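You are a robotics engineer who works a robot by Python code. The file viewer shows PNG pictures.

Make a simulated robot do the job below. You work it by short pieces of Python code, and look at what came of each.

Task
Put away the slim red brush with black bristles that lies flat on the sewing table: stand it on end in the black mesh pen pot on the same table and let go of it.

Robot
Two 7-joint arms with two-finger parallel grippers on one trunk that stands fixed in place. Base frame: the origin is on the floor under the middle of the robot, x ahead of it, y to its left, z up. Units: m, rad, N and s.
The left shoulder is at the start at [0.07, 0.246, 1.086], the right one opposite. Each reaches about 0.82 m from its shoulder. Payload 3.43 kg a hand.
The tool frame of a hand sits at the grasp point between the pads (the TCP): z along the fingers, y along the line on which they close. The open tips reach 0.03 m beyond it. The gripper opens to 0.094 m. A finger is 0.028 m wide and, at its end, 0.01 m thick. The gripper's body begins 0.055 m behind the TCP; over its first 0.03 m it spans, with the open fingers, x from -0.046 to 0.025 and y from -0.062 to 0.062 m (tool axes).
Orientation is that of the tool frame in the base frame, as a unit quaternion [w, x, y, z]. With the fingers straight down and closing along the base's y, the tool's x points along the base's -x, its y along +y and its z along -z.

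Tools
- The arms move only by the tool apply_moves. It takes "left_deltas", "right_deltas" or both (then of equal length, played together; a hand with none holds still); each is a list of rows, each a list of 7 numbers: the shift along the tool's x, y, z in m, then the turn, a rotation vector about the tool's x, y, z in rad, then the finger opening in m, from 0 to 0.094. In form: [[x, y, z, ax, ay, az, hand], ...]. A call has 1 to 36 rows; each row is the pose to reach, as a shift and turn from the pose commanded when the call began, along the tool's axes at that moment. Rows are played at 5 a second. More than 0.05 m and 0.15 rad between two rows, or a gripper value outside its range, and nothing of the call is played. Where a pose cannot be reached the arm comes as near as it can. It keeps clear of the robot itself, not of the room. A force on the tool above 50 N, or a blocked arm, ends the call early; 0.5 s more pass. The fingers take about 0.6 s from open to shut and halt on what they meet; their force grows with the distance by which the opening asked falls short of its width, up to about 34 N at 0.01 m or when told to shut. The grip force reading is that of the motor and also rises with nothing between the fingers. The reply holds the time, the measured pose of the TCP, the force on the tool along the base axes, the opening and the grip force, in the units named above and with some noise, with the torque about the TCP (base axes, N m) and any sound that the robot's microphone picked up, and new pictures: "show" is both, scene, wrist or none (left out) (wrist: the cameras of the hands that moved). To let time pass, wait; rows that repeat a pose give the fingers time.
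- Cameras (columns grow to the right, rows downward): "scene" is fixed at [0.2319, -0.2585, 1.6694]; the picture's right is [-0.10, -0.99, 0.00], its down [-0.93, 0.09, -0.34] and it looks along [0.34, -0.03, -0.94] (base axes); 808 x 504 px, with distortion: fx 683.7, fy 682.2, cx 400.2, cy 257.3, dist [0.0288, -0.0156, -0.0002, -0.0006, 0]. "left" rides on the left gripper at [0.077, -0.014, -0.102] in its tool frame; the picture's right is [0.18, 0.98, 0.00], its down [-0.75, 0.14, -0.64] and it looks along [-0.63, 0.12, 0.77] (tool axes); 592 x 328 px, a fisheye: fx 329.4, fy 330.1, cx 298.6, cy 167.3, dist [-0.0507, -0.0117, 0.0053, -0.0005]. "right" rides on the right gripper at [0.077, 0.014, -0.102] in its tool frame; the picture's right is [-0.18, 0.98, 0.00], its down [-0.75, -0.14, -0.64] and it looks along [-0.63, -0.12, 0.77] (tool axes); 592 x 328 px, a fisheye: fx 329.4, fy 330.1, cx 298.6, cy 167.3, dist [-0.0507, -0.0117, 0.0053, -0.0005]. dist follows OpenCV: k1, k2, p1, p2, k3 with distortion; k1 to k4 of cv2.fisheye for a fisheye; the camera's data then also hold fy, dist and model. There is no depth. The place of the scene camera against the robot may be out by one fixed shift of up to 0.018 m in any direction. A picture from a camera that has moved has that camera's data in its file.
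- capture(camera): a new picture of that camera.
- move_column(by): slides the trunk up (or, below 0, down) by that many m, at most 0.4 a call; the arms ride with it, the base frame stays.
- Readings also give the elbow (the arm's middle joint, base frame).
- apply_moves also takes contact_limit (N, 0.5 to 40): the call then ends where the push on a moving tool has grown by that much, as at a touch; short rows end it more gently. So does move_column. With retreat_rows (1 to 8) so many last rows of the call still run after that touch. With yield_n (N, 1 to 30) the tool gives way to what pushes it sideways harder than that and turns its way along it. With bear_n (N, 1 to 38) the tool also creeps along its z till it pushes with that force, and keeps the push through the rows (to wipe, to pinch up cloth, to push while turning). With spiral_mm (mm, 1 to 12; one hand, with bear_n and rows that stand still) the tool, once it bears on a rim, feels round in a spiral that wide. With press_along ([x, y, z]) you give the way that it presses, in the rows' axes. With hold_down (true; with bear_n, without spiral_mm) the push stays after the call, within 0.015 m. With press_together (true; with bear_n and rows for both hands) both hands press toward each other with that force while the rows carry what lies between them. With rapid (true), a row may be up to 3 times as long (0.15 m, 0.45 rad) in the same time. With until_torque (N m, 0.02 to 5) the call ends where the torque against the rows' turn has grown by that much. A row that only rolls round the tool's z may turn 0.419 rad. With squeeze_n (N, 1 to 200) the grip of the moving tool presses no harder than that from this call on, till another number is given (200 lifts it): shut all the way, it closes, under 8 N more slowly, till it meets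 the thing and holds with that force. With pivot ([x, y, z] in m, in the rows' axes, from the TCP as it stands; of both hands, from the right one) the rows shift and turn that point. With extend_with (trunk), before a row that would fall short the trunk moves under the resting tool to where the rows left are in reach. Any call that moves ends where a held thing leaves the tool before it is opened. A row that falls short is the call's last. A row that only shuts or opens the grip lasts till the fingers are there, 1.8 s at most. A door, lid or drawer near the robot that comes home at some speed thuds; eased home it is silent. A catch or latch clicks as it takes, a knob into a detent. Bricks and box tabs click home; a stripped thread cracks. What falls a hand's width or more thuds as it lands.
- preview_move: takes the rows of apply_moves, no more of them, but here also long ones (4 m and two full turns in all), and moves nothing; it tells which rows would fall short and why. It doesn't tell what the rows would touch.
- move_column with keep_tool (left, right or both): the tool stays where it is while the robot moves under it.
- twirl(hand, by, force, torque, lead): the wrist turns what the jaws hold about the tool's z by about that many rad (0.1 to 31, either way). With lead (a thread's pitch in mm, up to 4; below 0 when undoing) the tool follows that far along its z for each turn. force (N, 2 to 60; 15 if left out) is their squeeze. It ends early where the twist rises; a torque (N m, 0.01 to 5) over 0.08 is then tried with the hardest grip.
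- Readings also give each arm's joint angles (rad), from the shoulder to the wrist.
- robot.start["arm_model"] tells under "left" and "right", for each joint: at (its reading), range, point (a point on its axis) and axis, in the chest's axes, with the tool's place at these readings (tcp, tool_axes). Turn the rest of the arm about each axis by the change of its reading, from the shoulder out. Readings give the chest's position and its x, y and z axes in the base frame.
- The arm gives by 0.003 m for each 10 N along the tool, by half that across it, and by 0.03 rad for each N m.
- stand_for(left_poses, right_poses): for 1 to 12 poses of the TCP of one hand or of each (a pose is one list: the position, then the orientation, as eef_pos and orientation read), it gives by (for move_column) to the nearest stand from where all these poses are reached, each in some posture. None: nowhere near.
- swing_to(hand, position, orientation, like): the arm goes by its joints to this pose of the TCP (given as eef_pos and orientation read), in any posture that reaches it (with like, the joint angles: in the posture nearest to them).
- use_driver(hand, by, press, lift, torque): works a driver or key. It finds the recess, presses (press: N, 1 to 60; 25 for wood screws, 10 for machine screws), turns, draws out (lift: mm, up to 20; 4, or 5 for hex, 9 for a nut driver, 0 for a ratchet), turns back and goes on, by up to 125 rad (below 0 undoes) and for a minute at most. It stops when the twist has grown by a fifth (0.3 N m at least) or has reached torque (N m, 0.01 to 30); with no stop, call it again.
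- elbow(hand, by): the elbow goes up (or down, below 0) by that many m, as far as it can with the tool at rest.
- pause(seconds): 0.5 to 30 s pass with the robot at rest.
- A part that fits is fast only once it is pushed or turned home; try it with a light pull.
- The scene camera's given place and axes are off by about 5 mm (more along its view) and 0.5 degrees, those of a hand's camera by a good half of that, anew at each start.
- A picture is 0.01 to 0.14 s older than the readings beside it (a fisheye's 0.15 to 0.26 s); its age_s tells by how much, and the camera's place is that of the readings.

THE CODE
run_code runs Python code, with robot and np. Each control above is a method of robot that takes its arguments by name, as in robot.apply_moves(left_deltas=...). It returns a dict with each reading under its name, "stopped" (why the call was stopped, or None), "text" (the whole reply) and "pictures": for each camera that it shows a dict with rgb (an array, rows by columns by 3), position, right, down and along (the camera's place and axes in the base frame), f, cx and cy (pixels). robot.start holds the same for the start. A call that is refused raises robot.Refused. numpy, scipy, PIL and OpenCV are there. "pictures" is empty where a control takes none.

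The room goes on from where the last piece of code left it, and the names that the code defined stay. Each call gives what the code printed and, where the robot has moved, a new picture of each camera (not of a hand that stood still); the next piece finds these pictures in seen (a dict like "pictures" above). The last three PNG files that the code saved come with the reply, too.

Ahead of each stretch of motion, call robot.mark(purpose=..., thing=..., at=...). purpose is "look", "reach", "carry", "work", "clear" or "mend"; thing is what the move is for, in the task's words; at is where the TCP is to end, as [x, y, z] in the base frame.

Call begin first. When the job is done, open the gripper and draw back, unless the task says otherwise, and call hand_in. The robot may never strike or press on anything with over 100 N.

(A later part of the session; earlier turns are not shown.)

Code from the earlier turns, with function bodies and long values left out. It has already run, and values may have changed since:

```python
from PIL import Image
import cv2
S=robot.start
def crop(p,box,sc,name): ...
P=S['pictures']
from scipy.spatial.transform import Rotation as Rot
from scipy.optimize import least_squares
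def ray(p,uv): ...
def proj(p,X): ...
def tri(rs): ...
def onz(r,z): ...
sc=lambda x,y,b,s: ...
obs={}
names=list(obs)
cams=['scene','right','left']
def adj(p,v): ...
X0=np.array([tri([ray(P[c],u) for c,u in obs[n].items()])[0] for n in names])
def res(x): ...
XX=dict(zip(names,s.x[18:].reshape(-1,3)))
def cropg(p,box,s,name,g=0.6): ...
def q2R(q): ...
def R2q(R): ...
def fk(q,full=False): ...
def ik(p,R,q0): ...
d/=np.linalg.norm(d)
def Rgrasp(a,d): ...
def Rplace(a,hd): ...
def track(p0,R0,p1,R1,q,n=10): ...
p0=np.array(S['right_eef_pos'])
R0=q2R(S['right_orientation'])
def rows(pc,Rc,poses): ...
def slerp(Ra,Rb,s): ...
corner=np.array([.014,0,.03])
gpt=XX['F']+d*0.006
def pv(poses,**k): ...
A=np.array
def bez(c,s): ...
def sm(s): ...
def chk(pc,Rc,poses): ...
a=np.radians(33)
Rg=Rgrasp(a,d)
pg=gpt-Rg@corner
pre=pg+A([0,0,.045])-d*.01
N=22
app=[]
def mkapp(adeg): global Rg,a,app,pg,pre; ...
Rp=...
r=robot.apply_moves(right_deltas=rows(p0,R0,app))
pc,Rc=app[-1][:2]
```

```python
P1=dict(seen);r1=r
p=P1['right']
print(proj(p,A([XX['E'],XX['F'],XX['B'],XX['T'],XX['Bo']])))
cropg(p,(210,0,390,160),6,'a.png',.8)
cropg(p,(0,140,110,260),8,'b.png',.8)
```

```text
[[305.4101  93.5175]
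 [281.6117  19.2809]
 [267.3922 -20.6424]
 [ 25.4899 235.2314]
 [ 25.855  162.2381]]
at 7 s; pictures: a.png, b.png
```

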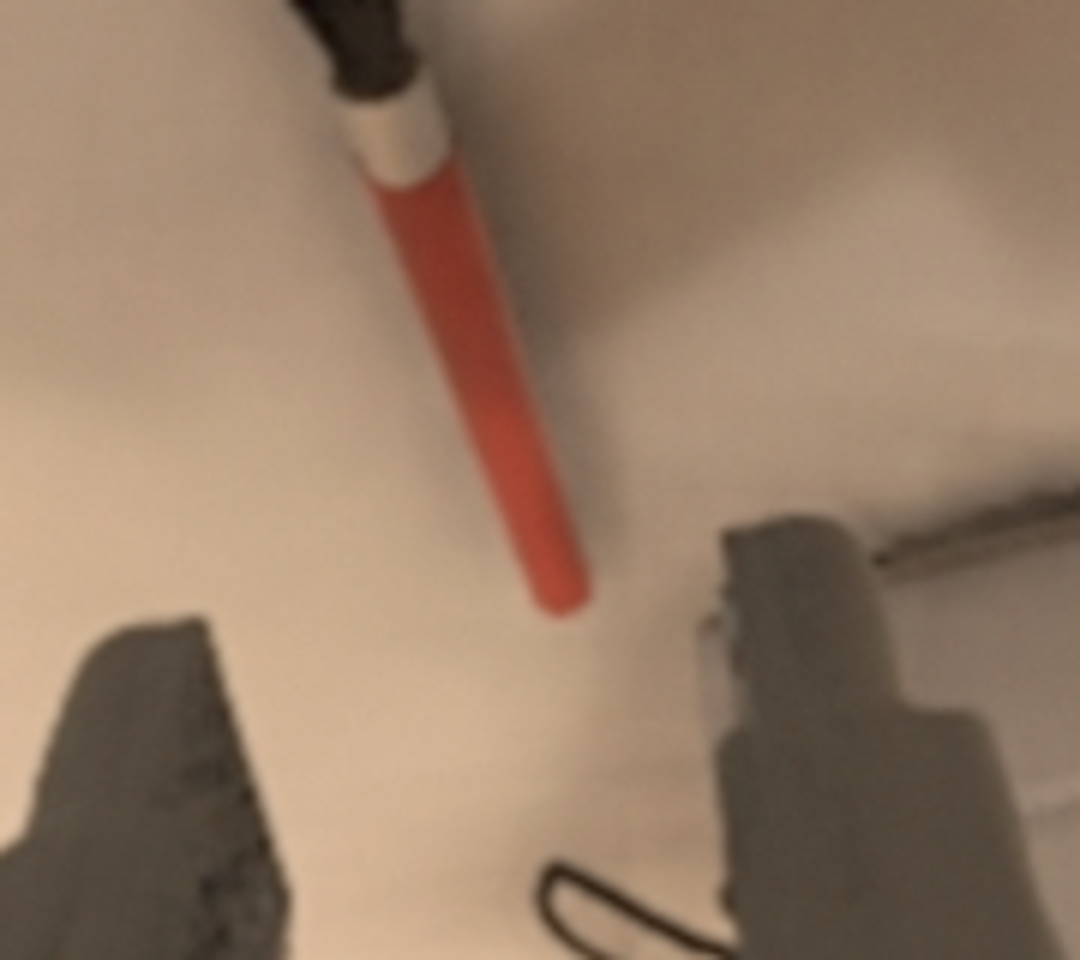

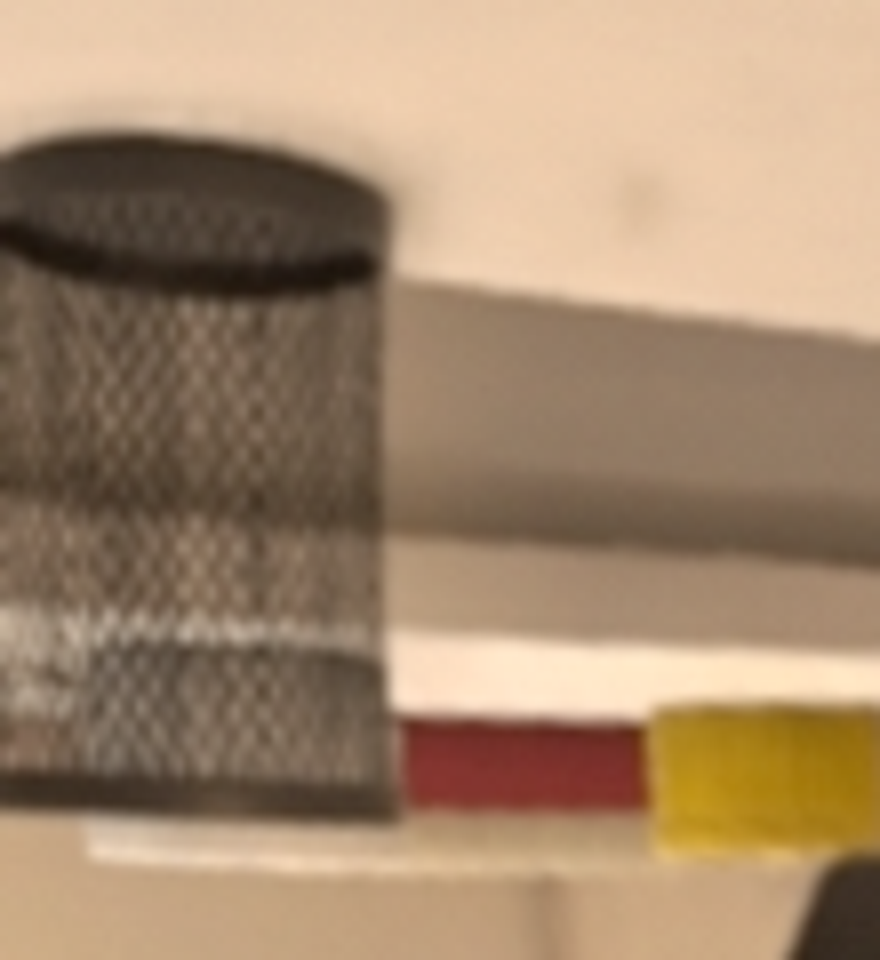

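```python
def adjc(p,v):
    q=dict(p);M=np.stack([p['right'],p['down'],p['along']],1);M2=M@Rot.from_rotvec(v[3:6]).as_matrix()
    q['position']=p['position']+M@v[:3];q['right'],q['down'],q['along']=M2.T
    return q
OB=[(n,c,P[c],u,1 if n in('T','Bo') else .4) for n in names for c,u in obs[n].items()]
OB+=[('E','right',P1['right'],sc(562,590,(210,0),6),1),('F','right',P1['right'],sc(407,155,(210,0),6),1.5),
     ('T','right',P1['right'],sc(180,797,(0,140),8),1.5),('Bo','right',P1['right'],sc(185,215,(0,140),8),1.5)]
FO=[]
def fo(h,rr,p,loc,u): FO.append((h,p,A(rr[h+'_eef_pos'])+q2R(rr[h+'_orientation'])@A(loc),u))
fo('right',S,P['right'],[.014,-.047,.03],sc(582,88,(90,100),6));fo('right',S,P['right'],[-.014,-.047,.03],sc(693,358,(90,100),6))
fo('right',S,P['right'],[.014,.047,.03],sc(535,81,(260,60),4));fo('right',S,P['right'],[-.014,.047,.03],sc(541,288,(260,60),4))
fo('left',S,P['left'],[.014,.047,.03],sc(190,75,(370,100),6));fo('left',S,P['left'],[-.014,.047,.03],sc(85,345,(370,100),6))
fo('left',S,P['left'],[.014,-.047,.03],sc(388,772,(160,0),10))
fo('right',r1,P1['right'],[.014,-.0184,.03],sc(205,617,(210,0),6));fo('right',r1,P1['right'],[.014,.0184,.03],sc(720,530,(210,0),6));fo('right',r1,P1['right'],[-.014,-.0184,.03],sc(292,895,(210,0),6))
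def res(x):
    cv=dict(zip(cams,x[:18].reshape(3,6)));X=dict(zip(names,x[18:].reshape(-1,3)));r=[]
    for n,c,p,u,sg in OB:r+=list((proj(adjc(p,cv[c]),X[n])[0]-u)/sg)
    for c,p,Xf,u in FO:r+=list((proj(adjc(p,cv[c]),Xf)[0]-u)/1.5)
    r+=list(cv['scene'][:3]/.011)+list(cv['scene'][3:]/.007)
    for c in cams[1:]: r+=list(cv[c][:3]/.0025)+list(cv[c][3:]/.004)
    return np.array(r)
s=least_squares(res,np.r_[np.zeros(18),X0.ravel()])
CV=dict(zip(cams,s.x[:18].reshape(3,6)));XX=dict(zip(names,s.x[18:].reshape(-1,3)))
print(s.cost,CV);print(s.fun[-46:-18].round(1))
for n in names:print(n,XX[n])
Q=adjc(P1['right'],CV['right'])
for u in[(180,815),(395,822),(150,132)]:
    o,dd=ray(Q,sc(*u,(0,140),8));D=np.linalg.norm((XX['T']-o)[:2]);print(u,[o+dd*k/np.linalg.norm(dd[:2]) for k in(D-.041,D)])
o,d1=ray(Q,sc(368,185,(210,0),6));o,d2=ray(Q,sc(458,155,(210,0),6));print(np.linalg.norm(d1-d2)*np.linalg.norm(XX['F']-o))
```

```text
12.70992780939487 {'scene': array([ 0.005 , -0.0086,  0.0113,  0.0041,  0.0034,  0.0078]), 'right': array([ 0.0018, -0.0029,  0.0033, -0.    ,  0.0042, -0.0003]), 'left': array([ 0.0019, -0.0007,  0.0004, -0.0008, -0.0015, -0.0035])}
[-0.   0.1  0.1 -0.5  0.1 -0.  -0.3 -0.1 -0.1 -0.2  0.6  0.6 -1.  -0.2
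 -1.   0.4  0.4 -0.5 -0.6  0.1  0.8  0.1  1.  -1.  -0.9 -0.7  1.5  1.4]
b0 [ 0.7796 -0.3937  0.7511]
b1 [ 0.7793 -0.4257  0.7512]
b2 [ 0.7791 -0.458   0.7512]
b3 [ 0.7791 -0.484   0.7509]
b4 [ 0.7475 -0.3957  0.7509]
b5 [ 0.7471 -0.4277  0.7511]
b6 [ 0.7473 -0.454   0.7503]
E [ 0.6299 -0.1682  0.7418]
B [ 0.5113 -0.1291  0.7394]
F [ 0.5398 -0.1384  0.7411]
T [ 0.5269 -0.5093  0.829 ]
Bo [ 0.5283 -0.5098  0.7383]
(180, 815) [array([ 0.5169, -0.4695,  0.832 ]), array([ 0.5264, -0.5094,  0.8318])]
(395, 822) [array([ 0.5522, -0.4594,  0.8323]), array([ 0.5654, -0.4982,  0.8322])]
(150, 132) [array([ 0.5121, -0.4706,  0.736 ]), array([ 0.5211, -0.5106,  0.7259])]
0.00741675911215284
at 7 s; pictures: none, as the robot has not moved
```

```python
d=XX['E']-XX['B'];d[2]=0;d/=np.linalg.norm(d)
Rg=Rgrasp(a,d);gpt=XX['F']+d*.007;gpt[2]=.7358
pg=gpt-Rg@corner
poses=[(pc+(pg-pc)*s,slerp(Rc,Rg,s),.036-.01*s) for s in(.25,.5,.72,.86,.93,.97,1)]
robot.mark(purpose='reach',thing='slim red brush',at=list(map(float,pg)))
r=robot.apply_moves(right_deltas=rows(pc,Rc,poses),contact_limit=3)
def st(r):print({k:r[k] for k in r if k.startswith('right') or k in('stopped','clock')}); print([l for l in r['text'].split('\n') if not l.startswith(('left','right_','chest','trunk'))])
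st(r);print(pg,A(r['right_eef_pos'])+q2R(r['right_orientation'])@corner)
```

```text
{'stopped': "stopped in row 7 (right hand): the force on the tool changed by as much as was asked; the commanded pose now lies on the row's line, as far along as the tool got", 'clock': 9.3, 'right_eef_pos': [0.5378, -0.1355, 0.7722], 'right_orientation': [0.338, 0.151, 0.927, -0.055], 'right_contact_force': [1.0, 0.4, 0.7], 'right_torque': [0.01, -0.04, 0.01], 'right_grip_width': 0.0249, 'right_grip_force': 0.1, 'right_joint angles': [2.159, -0.129, 0.349, 1.876, -1.894, -0.77, 2.759], 'right_elbow': [0.3202, -0.1991, 1.2209], "right joints allow a turn about the tool's z of": [0.524, -0.873]}
['clock: 9.3', "right joints allow a turn about the tool's z of: [0.524, -0.873]", "stopped in row 7 (right hand): the force on the tool changed by as much as was asked; the commanded pose now lies on the row's line, as far along as the tool got"]
[ 0.5384 -0.1379  0.7678] [ 0.546  -0.1382  0.7402]
at 9 s; pictures: scene, right
```

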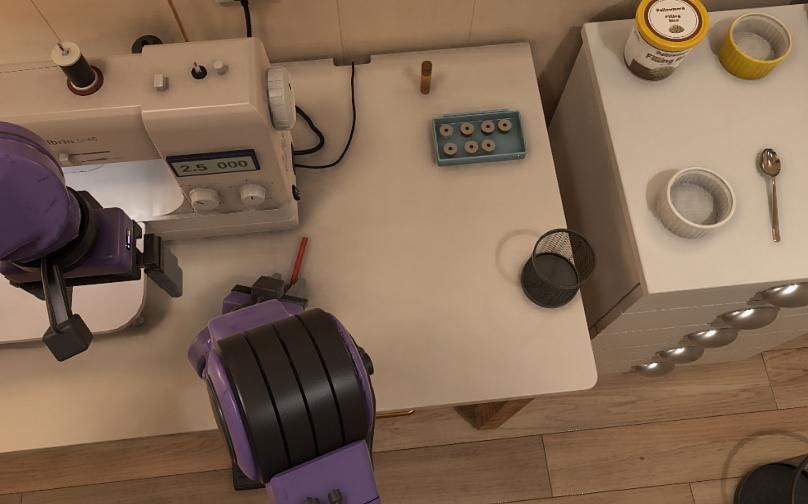

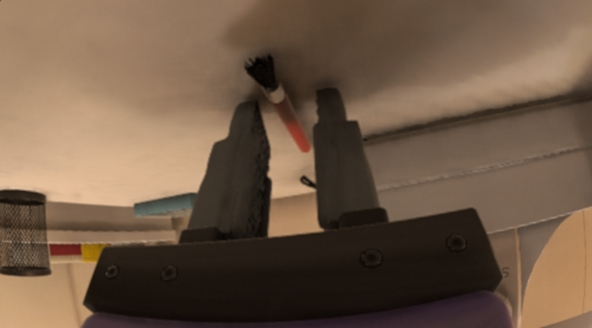

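```python
r2=r;P2=dict(seen)
p=robot.capture(camera='right')['pictures']['right'];P2['right']=p
Q=adjc(p,CV['right'])
print((proj(Q,A([XX['E'],XX['F'],XX['B']]))+.5-[220,40])*7)
cropg(p,(220,40,360,170),7,'a.png',.6)
```

```text
[[618.7875 741.682 ]
 [435.5302 361.7073]
 [311.9087  95.9448]]
at 9 s; pictures: a.png
```

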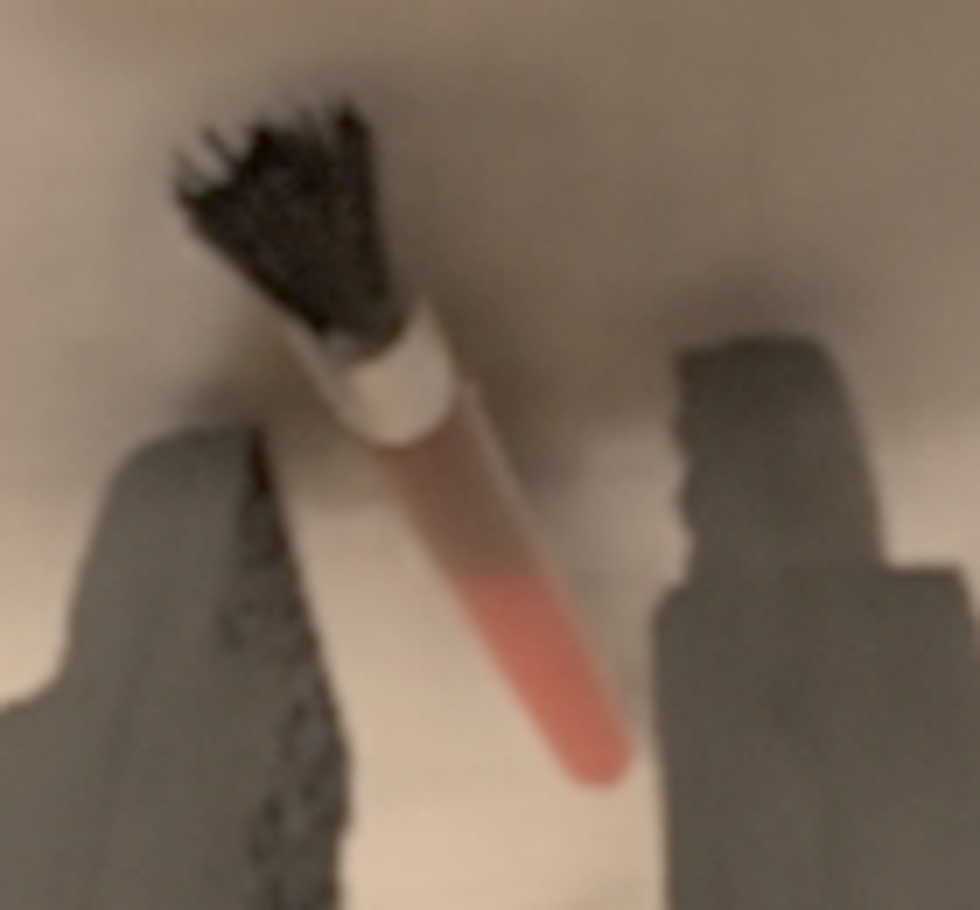

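```python
OB+=[('E','right',p,sc(598,755,(220,40),7),1),('F','right',p,sc(405,388,(220,40),7),1.5),('B','right',p,sc(268,135,(220,40),7),2)]
s=least_squares(res,s.x)
CV=dict(zip(cams,s.x[:18].reshape(3,6)));XX=dict(zip(names,s.x[18:].reshape(-1,3)))
print(s.cost,CV)
pm=A(r2['right_eef_pos']);Rm=q2R(r2['right_orientation'])
for n in('E','F','B','T','Bo'):print(n,XX[n],Rm.T@(XX[n]-pm))
print(pm+Rm@corner,Rm[:,1])
```

```text
19.92620727100447 {'scene': array([ 0.0051, -0.0088,  0.012 ,  0.0034,  0.0038,  0.0067]), 'right': array([ 0.0019, -0.003 ,  0.0033, -0.0009,  0.0045, -0.0019]), 'left': array([ 0.0021, -0.0003, -0.0001,  0.0014, -0.0034, -0.0049])}
E [ 0.6286 -0.1689  0.7428] [-0.0551 -0.0028  0.0848]
F [ 0.5388 -0.1392  0.7423] [ 0.0176 -0.0032  0.0242]
B [ 0.51   -0.1302  0.7414] [ 0.0412 -0.0038  0.0055]
T [ 0.5266 -0.5092  0.8297] [-0.1197 -0.358   0.0255]
Bo [ 0.5278 -0.5099  0.7394] [-0.0626 -0.3582  0.0955]
[ 0.546  -0.1382  0.7402] [0.3173 0.9483 0.0001]
at 9 s; pictures: none, as the robot has not moved
```

```python
pc,Rc=pm.copy(),Rm.copy()
pn=pc+Rc[:,1]*-.003+A([0,0,-.0009])
robot.mark(purpose='reach',thing='slim red brush',at=list(map(float,pn)))
r=robot.apply_moves(right_deltas=rows(pc,Rc,[(pn,Rc,.018),(pn,Rc,0)]),squeeze_n=18);st(r)
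pc=pn
p=robot.capture(camera='right')['pictures']['right'];cropg(p,(220,40,360,170),7,'a.png',.6)
```

```text
{'stopped': None, 'clock': 10.5, 'right_eef_pos': [0.5377, -0.1397, 0.7713], 'right_orientation': [0.338, 0.148, 0.928, -0.054], 'right_contact_force': [-1.4, 0.3, 4.0], 'right_torque': [-0.04, -0.02, 0.01], 'right_grip_width': 0.0069, 'right_grip_force': 15.7, 'right_joint angles': [2.161, -0.119, 0.344, 1.887, -1.915, -0.768, 2.765], 'right_elbow': [0.3224, -0.2015, 1.2236], "right joints allow a turn about the tool's z of": [0.524, -0.873]}
['clock: 10.5', "right joints allow a turn about the tool's z of: [0.524, -0.873]"]
at 10 s; pictures: scene, right, a.png
```

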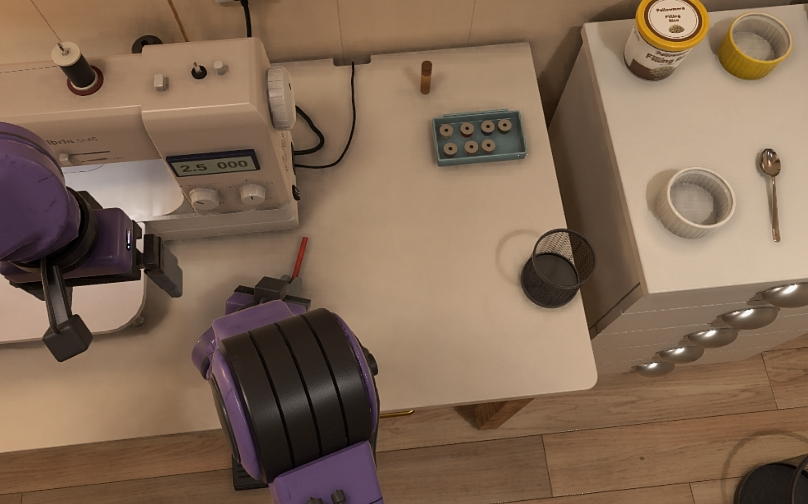

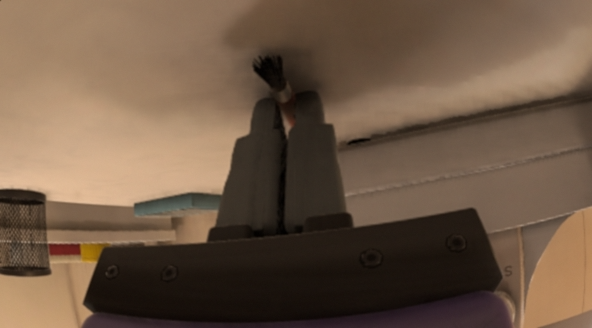

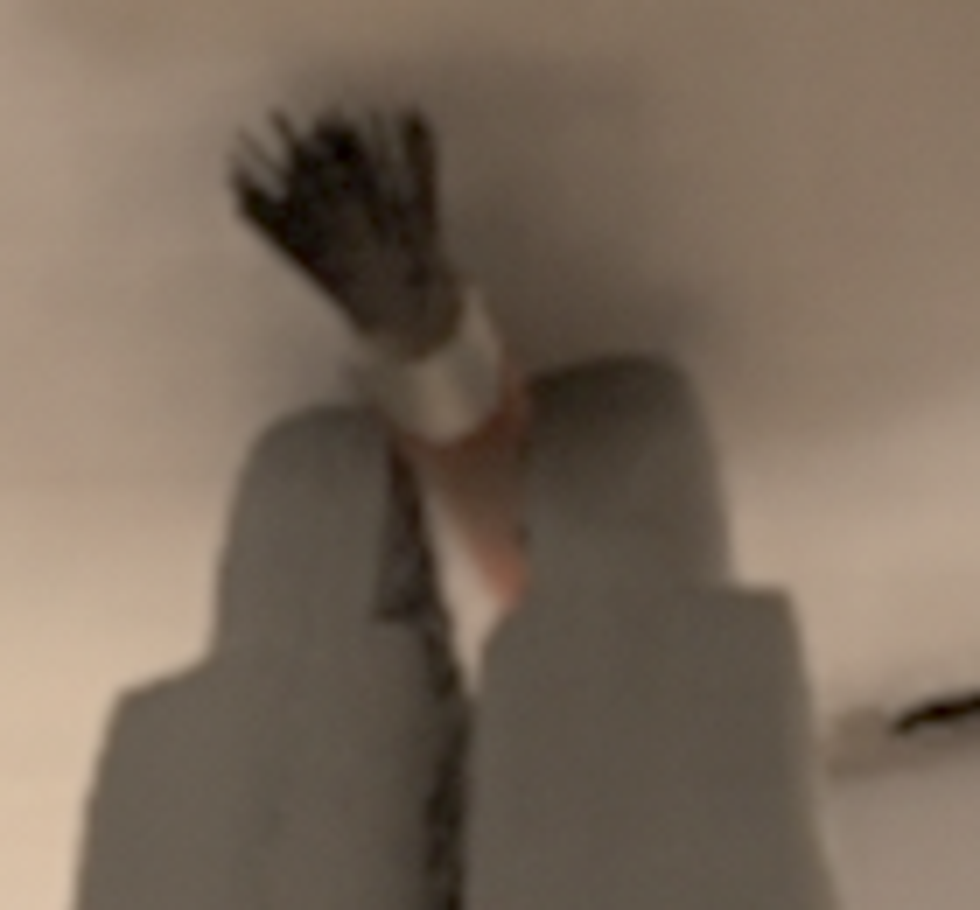

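```python
r3=r;P3=p
pm=A(r['right_eef_pos']);Rm=q2R(r['right_orientation'])
El=Rm.T@(XX['E']-pm);Bl=Rm.T@(XX['B']-pm);print(El,Bl);El[1]=0;Bl[1]=0
pot=A([.527,-.5095,0])
lift=[(pc+A([0,-y,z]),Rc,0) for y,z in((0,.006),(.001,.02),(.004,.038))]
def mkcarry(hd,M=28):
    global Rp,ph,pf,car
    Rp=Rplace(a+np.radians(10),np.radians(hd))
    ph=pot+[0,0,.857]-Rp@El;pf=pot+[0,0,.741]-Rp@El
    pl=lift[-1][0];car=[]
    for i in range(1,M+1):
        t=i/M;s=.5*t+.5*sm(t)
        car.append((bez([pl,pl+[0,-.05,.13],ph+[0,.15,.03],ph],s),slerp(Rc,Rp,sm((t-.05)/.95)),0))
for hd in(-90,-135,-115):
    mkcarry(hd);print(hd,chk(lift[-1][0],Rc,car))
    print(robot.preview_move(right_deltas=rows(pc,Rc,lift+car+[(pf,Rp,0)]))['text'])
q=A(r['right_joint angles'])
for p_,R_,w in car:
    q,e=ik(p_,R_,q)
    print(p_,p_+R_@El,p_+R_@A([0,0,-.19]),p_+R_@A([.077,.014,-.102]),q.round(2))
```

```text
[-0.0548  0.0006  0.0833] [0.0416 0.0004 0.004 ]
-90 (np.float64(0.018515359824330533), 0.12476647257476535)
every row is in reach
-135 (np.float64(0.018717480787873362), 0.09712689155347583)
every row is in reach
-115 (np.float64(0.018575124360092017), 0.10851196369634028)
every row is in reach
[ 0.5368 -0.1454  0.8169] [ 0.6274 -0.1757  0.7884] [ 0.4209 -0.1066  0.9623] [ 0.4231 -0.0926  0.8454] [ 2.31 -0.09  0.36  1.97 -1.82 -0.73  2.66]
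[ 0.5368 -0.1494  0.8256] [ 0.6274 -0.1795  0.797 ] [ 0.4211 -0.1107  0.9712] [ 0.4231 -0.0968  0.8543] [ 2.34 -0.07  0.36  1.98 -1.81 -0.72  2.63]
[ 0.5368 -0.1543  0.8352] [ 0.6273 -0.1836  0.8056] [ 0.4224 -0.116   0.9821] [ 0.4228 -0.1027  0.865 ] [ 2.37 -0.06  0.36  2.   -1.79 -0.69  2.57]
[ 0.5367 -0.1602  0.8455] [ 0.6271 -0.1881  0.8141] [ 0.425  -0.1228  0.9945] [ 0.4225 -0.1106  0.8774] [ 2.41 -0.04  0.35  2.01 -1.74 -0.66  2.47]
[ 0.5366 -0.1673  0.8563] [ 0.6267 -0.1932  0.8223] [ 0.4287 -0.1308  1.0083] [ 0.4221 -0.1204  0.8912] [ 2.45 -0.01  0.34  2.02 -1.68 -0.63  2.33]
[ 0.5365 -0.1756  0.8672] [ 0.626  -0.1989  0.8301] [ 0.4336 -0.1401  1.023 ] [ 0.4219 -0.132   0.906 ] [ 2.48  0.04  0.34  2.02 -1.58 -0.61  2.14]
[ 0.5363 -0.1851  0.8783] [ 0.6249 -0.2055  0.8373] [ 0.4396 -0.1504  1.0381] [ 0.422  -0.1455  0.9217] [ 2.5   0.11  0.34  2.02 -1.46 -0.63  1.93]
[ 0.5361 -0.1958  0.8891] [ 0.6232 -0.213   0.8437] [ 0.4467 -0.1617  1.0533] [ 0.4226 -0.1605  0.938 ] [ 2.51  0.19  0.36  2.01 -1.34 -0.68  1.71]
[ 0.5359 -0.2077  0.8997] [ 0.6208 -0.2216  0.8494] [ 0.4548 -0.1738  1.0681] [ 0.4238 -0.177   0.9546] [ 2.52  0.28  0.38  1.99 -1.23 -0.76  1.5 ]
[ 0.5356 -0.2208  0.9097] [ 0.6178 -0.2315  0.8543] [ 0.4639 -0.1864  1.0823] [ 0.4257 -0.1948  0.9712] [ 2.53  0.36  0.4   1.96 -1.12 -0.85  1.32]
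[ 0.5353 -0.235   0.9192] [ 0.6139 -0.2425  0.8583] [ 0.4738 -0.1994  1.0954] [ 0.4286 -0.2136  0.9875] [ 2.52  0.43  0.42  1.93 -1.02 -0.95  1.15]
[ 0.535  -0.2502  0.9278] [ 0.6093 -0.2549  0.8616] [ 0.4842 -0.2125  1.107 ] [ 0.4324 -0.2332  1.0033] [ 2.52  0.48  0.43  1.89 -0.93 -1.05  1.  ]
[ 0.5347 -0.2663  0.9357] [ 0.604  -0.2686  0.8641] [ 0.4951 -0.2257  1.117 ] [ 0.4371 -0.2533  1.0183] [ 2.51  0.52  0.44  1.84 -0.86 -1.16  0.86]
[ 0.5344 -0.2832  0.9426] [ 0.598  -0.2834  0.8659] [ 0.506  -0.2388  1.1252] [ 0.4427 -0.2736  1.0322] [ 2.51  0.55  0.45  1.79 -0.79 -1.27  0.74]
[ 0.534  -0.3006  0.9486] [ 0.5914 -0.2995  0.8672] [ 0.5168 -0.2516  1.1314] [ 0.449  -0.2939  1.0449] [ 2.49  0.56  0.45  1.74 -0.73 -1.37  0.63]
[ 0.5337 -0.3185  0.9537] [ 0.5845 -0.3165  0.8679] [ 0.5272 -0.2642  1.1356] [ 0.4561 -0.314   1.056 ] [ 2.48  0.57  0.45  1.69 -0.68 -1.46  0.52]
[ 0.5334 -0.3366  0.9577] [ 0.5773 -0.3344  0.8682] [ 0.537  -0.2765  1.1379] [ 0.4636 -0.3335  1.0656] [ 2.46  0.58  0.45  1.64 -0.65 -1.55  0.43]
[ 0.5331 -0.3548  0.9608] [ 0.5701 -0.3529  0.8682] [ 0.546  -0.2884  1.1383] [ 0.4714 -0.3524  1.0735] [ 2.44  0.58  0.44  1.59 -0.62 -1.64  0.34]
[ 0.5329 -0.3729  0.9629] [ 0.563  -0.3717  0.8679] [ 0.5541 -0.2999  1.1371] [ 0.4792 -0.3704  1.0797] [ 2.42  0.59  0.44  1.55 -0.6  -1.71  0.25]
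[ 0.5326 -0.3906  0.9642] [ 0.5562 -0.3907  0.8674] [ 0.5611 -0.3111  1.1344] [ 0.4869 -0.3876  1.0843] [ 2.4   0.59  0.43  1.51 -0.6  -1.77  0.18]
[ 0.5324 -0.4077  0.9647] [ 0.5499 -0.4094  0.8666] [ 0.567  -0.322   1.1307] [ 0.4942 -0.4038  1.0874] [ 2.38  0.59  0.42  1.47 -0.6  -1.82  0.1 ]
[ 0.5323 -0.4242  0.9646] [ 0.5442 -0.4275  0.8657] [ 0.5719 -0.3326  1.1262] [ 0.5009 -0.4189  1.0891] [ 2.36  0.6   0.42  1.43 -0.61 -1.86  0.03]
[ 0.5321 -0.4398  0.9638] [ 0.5391 -0.4449  0.8645] [ 0.5758 -0.3428  1.1213] [ 0.5069 -0.433   1.0897] [ 2.34  0.6   0.41  1.41 -0.63 -1.89 -0.03]
[ 0.532  -0.4543  0.9627] [ 0.5349 -0.4611  0.8633] [ 0.5787 -0.3527  1.1162] [ 0.5121 -0.446   1.0894] [ 2.32  0.61  0.4   1.38 -0.65 -1.92 -0.09]
[ 0.532  -0.4677  0.9611] [ 0.5315 -0.4759  0.8618] [ 0.5809 -0.3622  1.1114] [ 0.5163 -0.4579  1.0884] [ 2.31  0.62  0.4   1.36 -0.68 -1.93 -0.14]
[ 0.5319 -0.4796  0.9594] [ 0.529  -0.4891  0.8603] [ 0.5824 -0.3713  1.1072] [ 0.5194 -0.4688  1.0869] [ 2.29  0.63  0.4   1.34 -0.7  -1.94 -0.18]
[ 0.5319 -0.4901  0.9577] [ 0.5275 -0.5004  0.8586] [ 0.5832 -0.3801  1.1038] [ 0.5213 -0.4785  1.0853] [ 2.28  0.64  0.4   1.32 -0.72 -1.94 -0.22]
[ 0.5319 -0.499   0.956 ] [ 0.527  -0.5095  0.857 ] [ 0.5835 -0.3883  1.1015] [ 0.522  -0.4871  1.0836] [ 2.27  0.66  0.4   1.31 -0.74 -1.94 -0.24]
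at 10 s; pictures: scene
```

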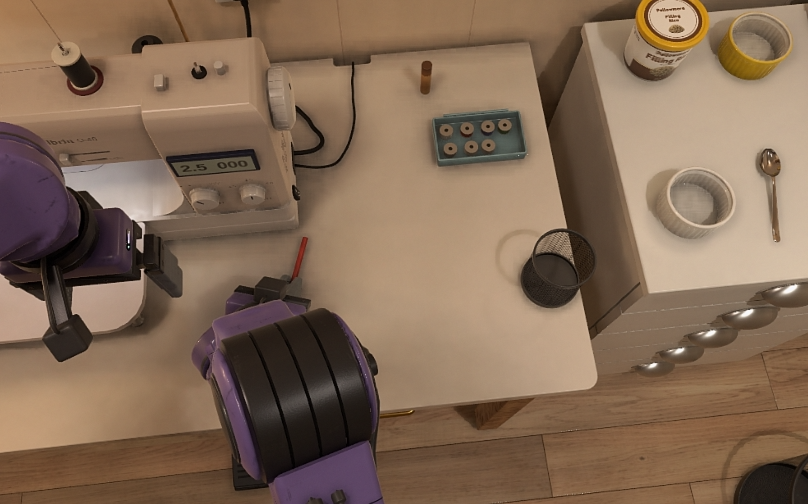

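```python
lift=[(pc+A([-x,-y,z]),Rc,0) for x,y,z in((0,0,.006),(.001,.004,.018),(.003,.014,.032))]
def mkcarry(hd,M=25):
    global Rp,ph,pf,car
    Rp=Rplace(a+np.radians(10),np.radians(hd))
    ph=pot+[0,0,.857]-Rp@El;pf=pot+[0,0,.741]-Rp@El
    pl=lift[-1][0];car=[]
    for i in range(1,M+1):
        t=i/M;s=.6*t+.4*sm(t)
        car.append((bez([pl,pl+[-.02,-.15,.06],ph+[-.01,.13,.04],ph],s),slerp(Rc,Rp,sm((t-.05)/.95)),0))
mkcarry(-115);print(chk(lift[-1][0],Rc,car))
t=robot.preview_move(right_deltas=rows(pc,Rc,lift+car+[(pf,Rp,0)]))['text'];print(t)
if 'every row' in t:
    robot.mark(purpose='carry',thing='slim red brush',at=list(map(float,pf)))
    r=robot.apply_moves(right_deltas=rows(pc,Rc,lift));st(r);pc=lift[-1][0]
    p=robot.capture(camera='right')['pictures']['right'];cropg(p,(220,40,360,170),7,'a.png',.6)
```

```text
(np.float64(0.018978273508424282), 0.12142504370873378)
every row is in reach
{'stopped': None, 'clock': 11.6, 'right_eef_pos': [0.5352, -0.153, 0.8022], 'right_orientation': [0.337, 0.148, 0.928, -0.054], 'right_contact_force': [-0.3, 0.1, 0.6], 'right_torque': [0.03, 0.01, 0.03], 'right_grip_width': 0.0069, 'right_grip_force': 16.2, 'right_joint angles': [2.265, -0.073, 0.34, 1.965, -1.902, -0.735, 2.716], 'right_elbow': [0.309, -0.2137, 1.2502], "right joints allow a turn about the tool's z of": [0.349, -0.873]}
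['clock: 11.6', "right joints allow a turn about the tool's z of: [0.349, -0.873]"]
at 12 s; pictures: scene, right, a.png
```

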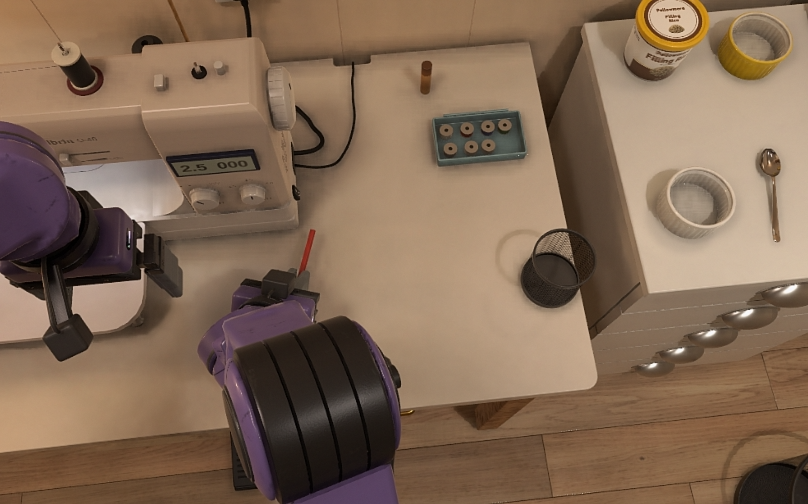

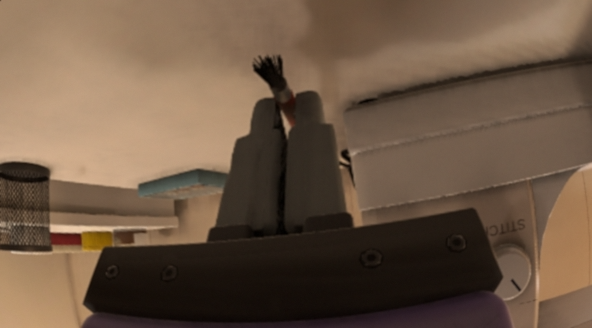

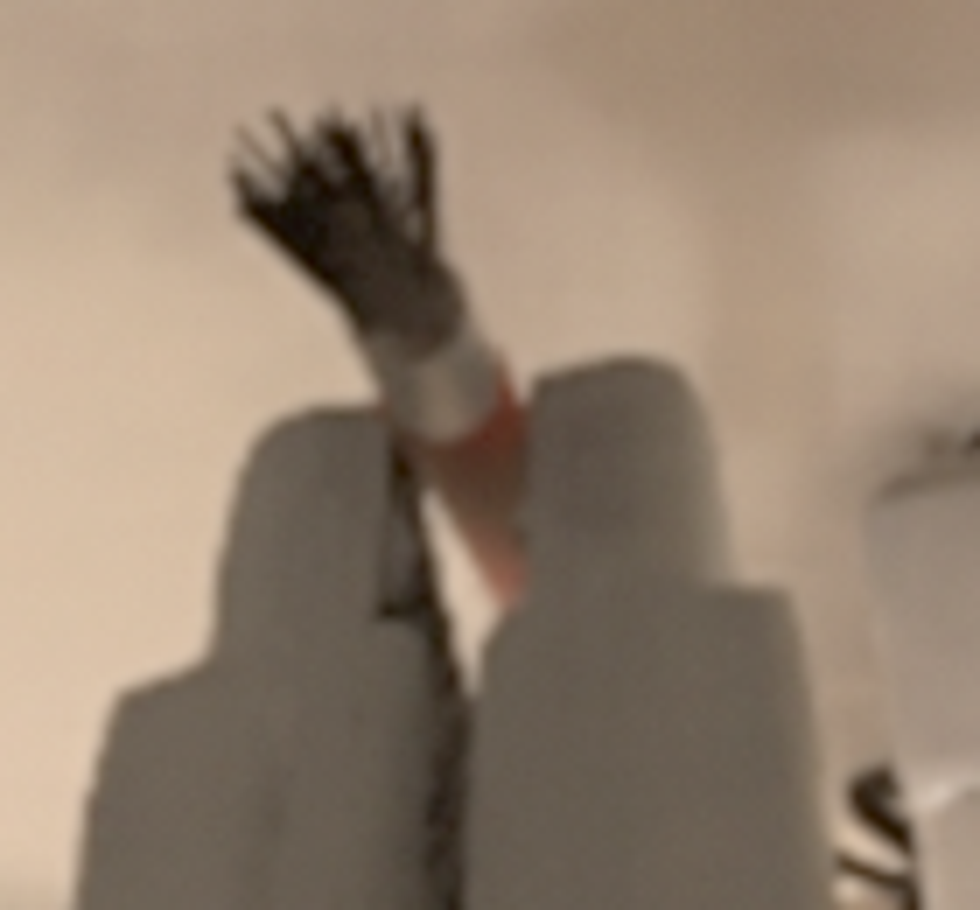

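```python
print(A([p_+R_@El for p_,R_,w in car[-8:]]))
t=robot.preview_move(right_deltas=rows(pc,Rc,car+[(pf,Rp,0)]))['text'];print(t)
if 'every row' in t:
    robot.mark(purpose='carry',thing='slim red brush',at=list(map(float,pf)))
    r=robot.apply_moves(right_deltas=rows(pc,Rc,car));st(r);pc,Rc=car[-1][:2];print(pc,A(R2q(Rc)))
```

```text
[[ 0.5479 -0.4132  0.8609]
 [ 0.5421 -0.4289  0.8627]
 [ 0.5372 -0.4444  0.8638]
 [ 0.5331 -0.4595  0.864 ]
 [ 0.53   -0.4739  0.8633]
 [ 0.5279 -0.4872  0.8619]
 [ 0.5269 -0.4992  0.8597]
 [ 0.527  -0.5095  0.857 ]]
every row is in reach
{'stopped': None, 'clock': 17.2, 'right_eef_pos': [0.5344, -0.501, 0.9561], 'right_orientation': [-0.288, -0.506, 0.792, -0.182], 'right_contact_force': [-0.1, -0.8, -0.5], 'right_torque': [0.01, 0.02, 0.02], 'right_grip_width': 0.0069, 'right_grip_force': 16.2, 'right_joint angles': [2.302, 0.539, 0.232, 1.285, -0.649, -1.791, -0.356], 'right_elbow': [0.2761, -0.3893, 1.2312], "right joints allow a turn about the tool's z of": [4.189, -2.967]}
['clock: 17.2', "right joints allow a turn about the tool's z of: [4.189, -2.967]"]
[ 0.5319 -0.499   0.956 ] [-0.2885 -0.5049  0.7925 -0.1838]
at 17 s; pictures: scene, right
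```

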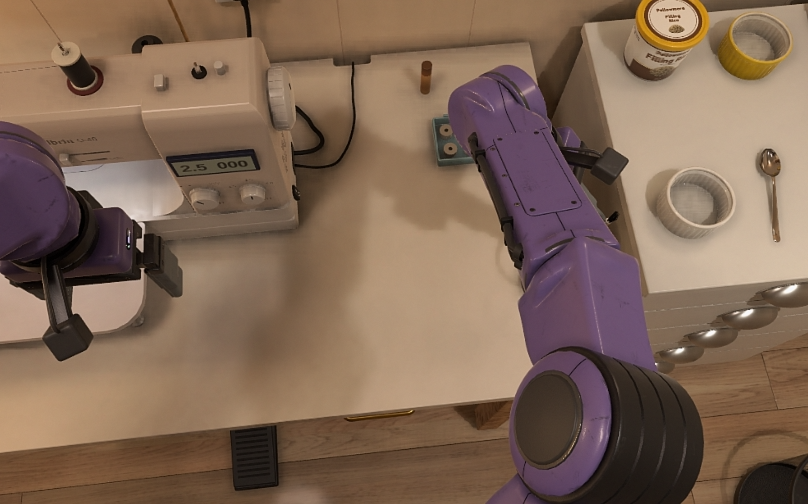

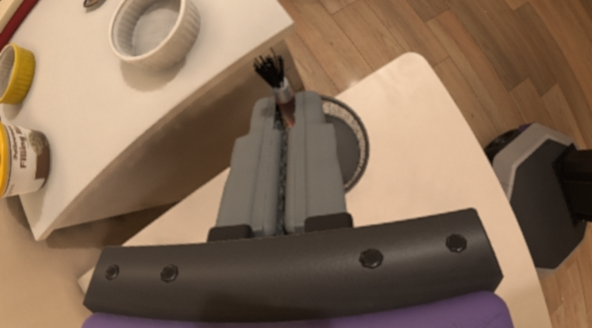

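```python
pm=A(r['right_eef_pos']);Rm=q2R(r['right_orientation'])
def over(p,cv,pts,box,s,name):
    im=Image.fromarray((255*(p['rgb']/255.)**.7).astype(np.uint8)).crop(box);im=np.array(im.resize((im.width*s,im.height*s),Image.BICUBIC))
    for u in (proj(adjc(p,cv),pts)+.5-box[:2])*s:cv2.circle(im,(int(u[0]),int(u[1])),2,(0,255,0),-1)
    Image.fromarray(im).save(name)
th=np.linspace(0,2*np.pi,48)
rim=np.stack([pot[0]+.0415*np.cos(th),pot[1]+.0415*np.sin(th),.832+0*th],1)
pts=np.r_[rim,[pm+Rm@El,pm+Rm@Bl]]
over(robot.capture(camera='right')['pictures']['right'],CV['right'],pts,(210,40,400,220),5,'a.png')
over(robot.capture(camera='left')['pictures']['left'],CV['left'],pts,(0,0,120,140),6,'b.png')
print(pm+Rm@El)
```

```text
[ 0.5293 -0.5111  0.8571]
at 17 s; pictures: a.png, b.png
```

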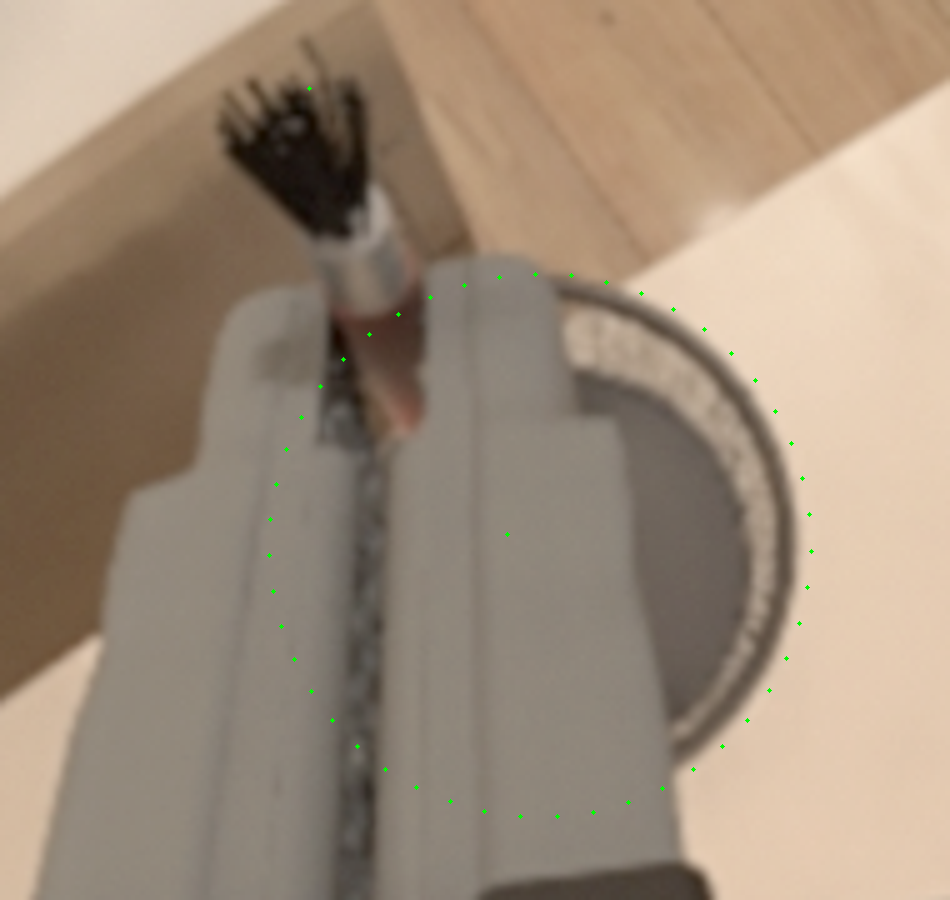

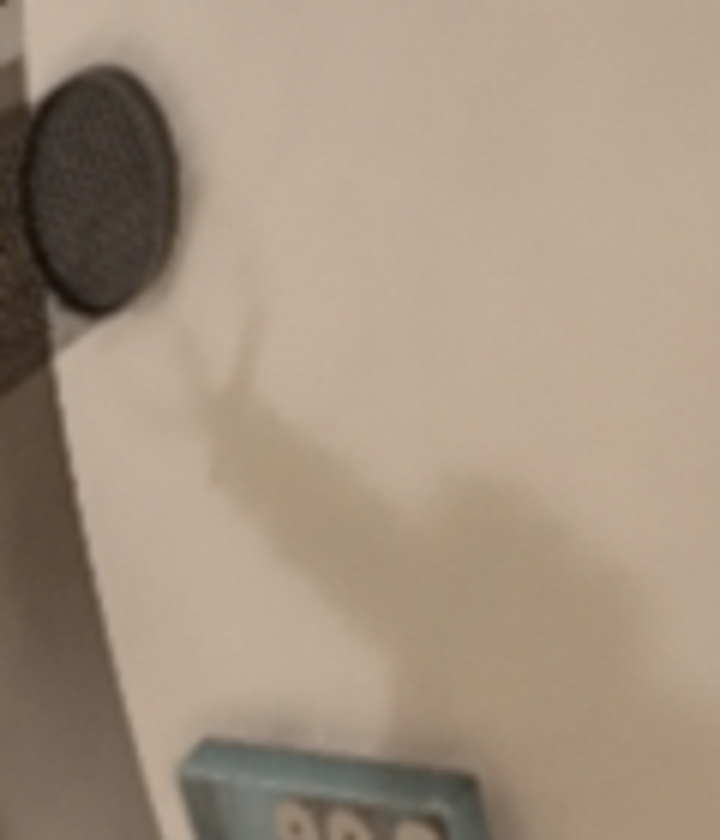

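```python
h=A([np.cos(np.radians(-115)),np.sin(np.radians(-115)),0])
p1=pc+h*.006+[0,0,-.100];pf=p1+[0,0,-.0165]
robot.mark(purpose='carry',thing='slim red brush',at=list(map(float,pf)))
r=robot.apply_moves(right_deltas=rows(pc,Rc,[(pc+(p1-pc)*s,Rc,0) for s in(.08,.22,.4,.58,.74,.86,.95,1)]));st(r);pc=p1
if r['stopped'] is None and np.linalg.norm(r['right_contact_force'])<2.5:
    r=robot.apply_moves(right_deltas=rows(pc,Rc,[(pc+(pf-pc)*s,Rc,0) for s in(.22,.42,.58,.7,.8,.88,.94,1)]),contact_limit=2);st(r)
pm=A(r['right_eef_pos']);Rm=q2R(r['right_orientation']);print(pm+Rm@El)
```

```text
{'stopped': None, 'clock': 19.4, 'right_eef_pos': [0.5322, -0.5056, 0.8533], 'right_orientation': [-0.286, -0.508, 0.791, -0.183], 'right_contact_force': [-0.3, 0.2, 0.3], 'right_torque': [-0.01, 0.01, 0.01], 'right_grip_width': 0.0069, 'right_grip_force': 15.8, 'right_joint angles': [2.082, 0.559, 0.264, 1.251, -0.785, -1.602, -0.333], 'right_elbow': [0.2997, -0.3938, 1.1851], "right joints allow a turn about the tool's z of": [4.189, -2.793]}
['clock: 19.4', "right joints allow a turn about the tool's z of: [4.189, -2.793]"]
{'stopped': "stopped in row 7 (right hand): the force on the tool changed by as much as was asked; the commanded pose now lies on the row's line, as far along as the tool got", 'clock': 21.3, 'right_eef_pos': [0.5337, -0.505, 0.8432], 'right_orientation': [-0.286, -0.508, 0.791, -0.183], 'right_contact_force': [-0.8, 0.4, 0.5], 'right_torque': [0.0, 0.01, -0.01], 'right_grip_width': 0.0069, 'right_grip_force': 16.2, 'right_joint angles': [2.053, 0.55, 0.264, 1.237, -0.791, -1.58, -0.333], 'right_elbow': [0.3057, -0.3921, 1.1777], "right joints allow a turn about the tool's z of": [4.189, -2.793]}
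['clock: 21.3', "right joints allow a turn about the tool's z of: [4.189, -2.793]", "stopped in row 7 (right hand): the force on the tool changed by as much as was asked; the commanded pose now lies on the row's line, as far along as the tool got"]
[ 0.529  -0.515   0.7441]
at 21 s; pictures: scene, right
```

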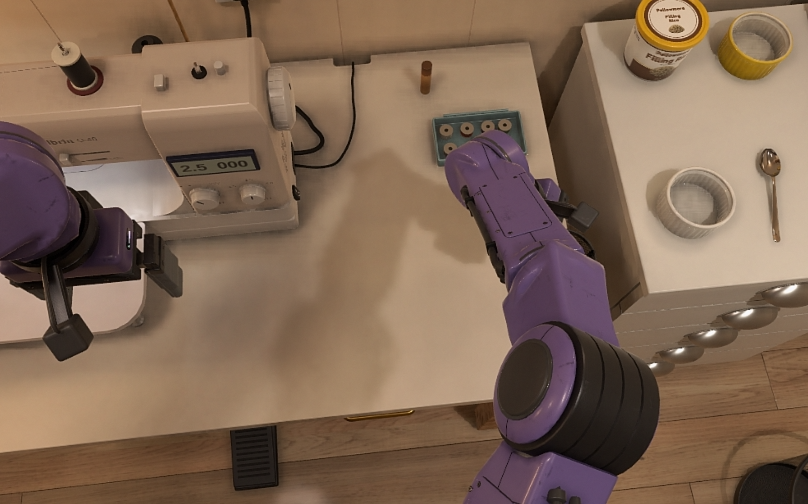

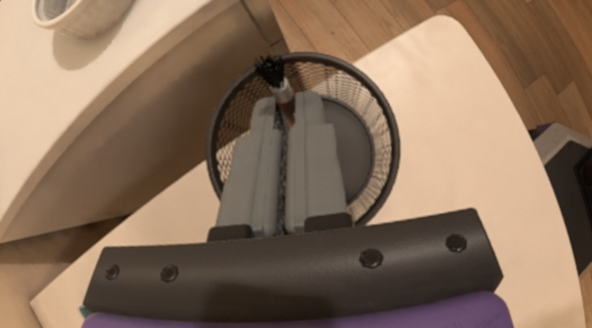

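```python
pc,Rc=pm.copy(),Rm.copy()
pe=pc-h*.09+[-.02,.03,.12]
out=[(pc,Rc,.018),(pc,Rc,.018)]
for i in range(1,10):
    t=i/9;s=.3*t+.7*sm(t)
    out.append((bez([pc,pc-h*.02+[0,0,.075],pe],s),Rc,.018+.05*sm((t-.4)/.6)))
print(chk(pc,Rc,out))
t=robot.preview_move(right_deltas=rows(pc,Rc,out))['text'];print(t)
if 'every row' in t:
    robot.mark(purpose='clear',thing='slim red brush',at=list(map(float,pe)))
    r=robot.apply_moves(right_deltas=rows(pc,Rc,out));st(r);pc=pe
    cropg(robot.capture(camera='right')['pictures']['right'],(190,0,410,170),5,'a.png',.7)
    cropg(robot.capture(camera='scene')['pictures']['scene'],(490,210,620,330),8,'b.png',.7)
    cropg(robot.capture(camera='left')['pictures']['left'],(0,0,120,140),6,'c.png',.7)
```

```text
(np.float64(0.0251339625717682), 0)
every row is in reach
{'stopped': None, 'clock': 24.3, 'right_eef_pos': [0.5509, -0.395, 0.9627], 'right_orientation': [-0.289, -0.508, 0.791, -0.182], 'right_contact_force': [-0.6, -0.6, -0.2], 'right_torque': [0.0, -0.05, 0.02], 'right_grip_width': 0.0676, 'right_grip_force': 0.0, 'right_joint angles': [2.278, 0.333, 0.3, 1.297, -0.447, -1.876, -0.19], 'right_elbow': [0.3018, -0.3349, 1.2437], "right joints allow a turn about the tool's z of": [3.84, -3.491]}
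['clock: 24.3', "right joints allow a turn about the tool's z of: [3.84, -3.491]"]
at 24 s; pictures: scene, right, a.png, b.png, c.png
```

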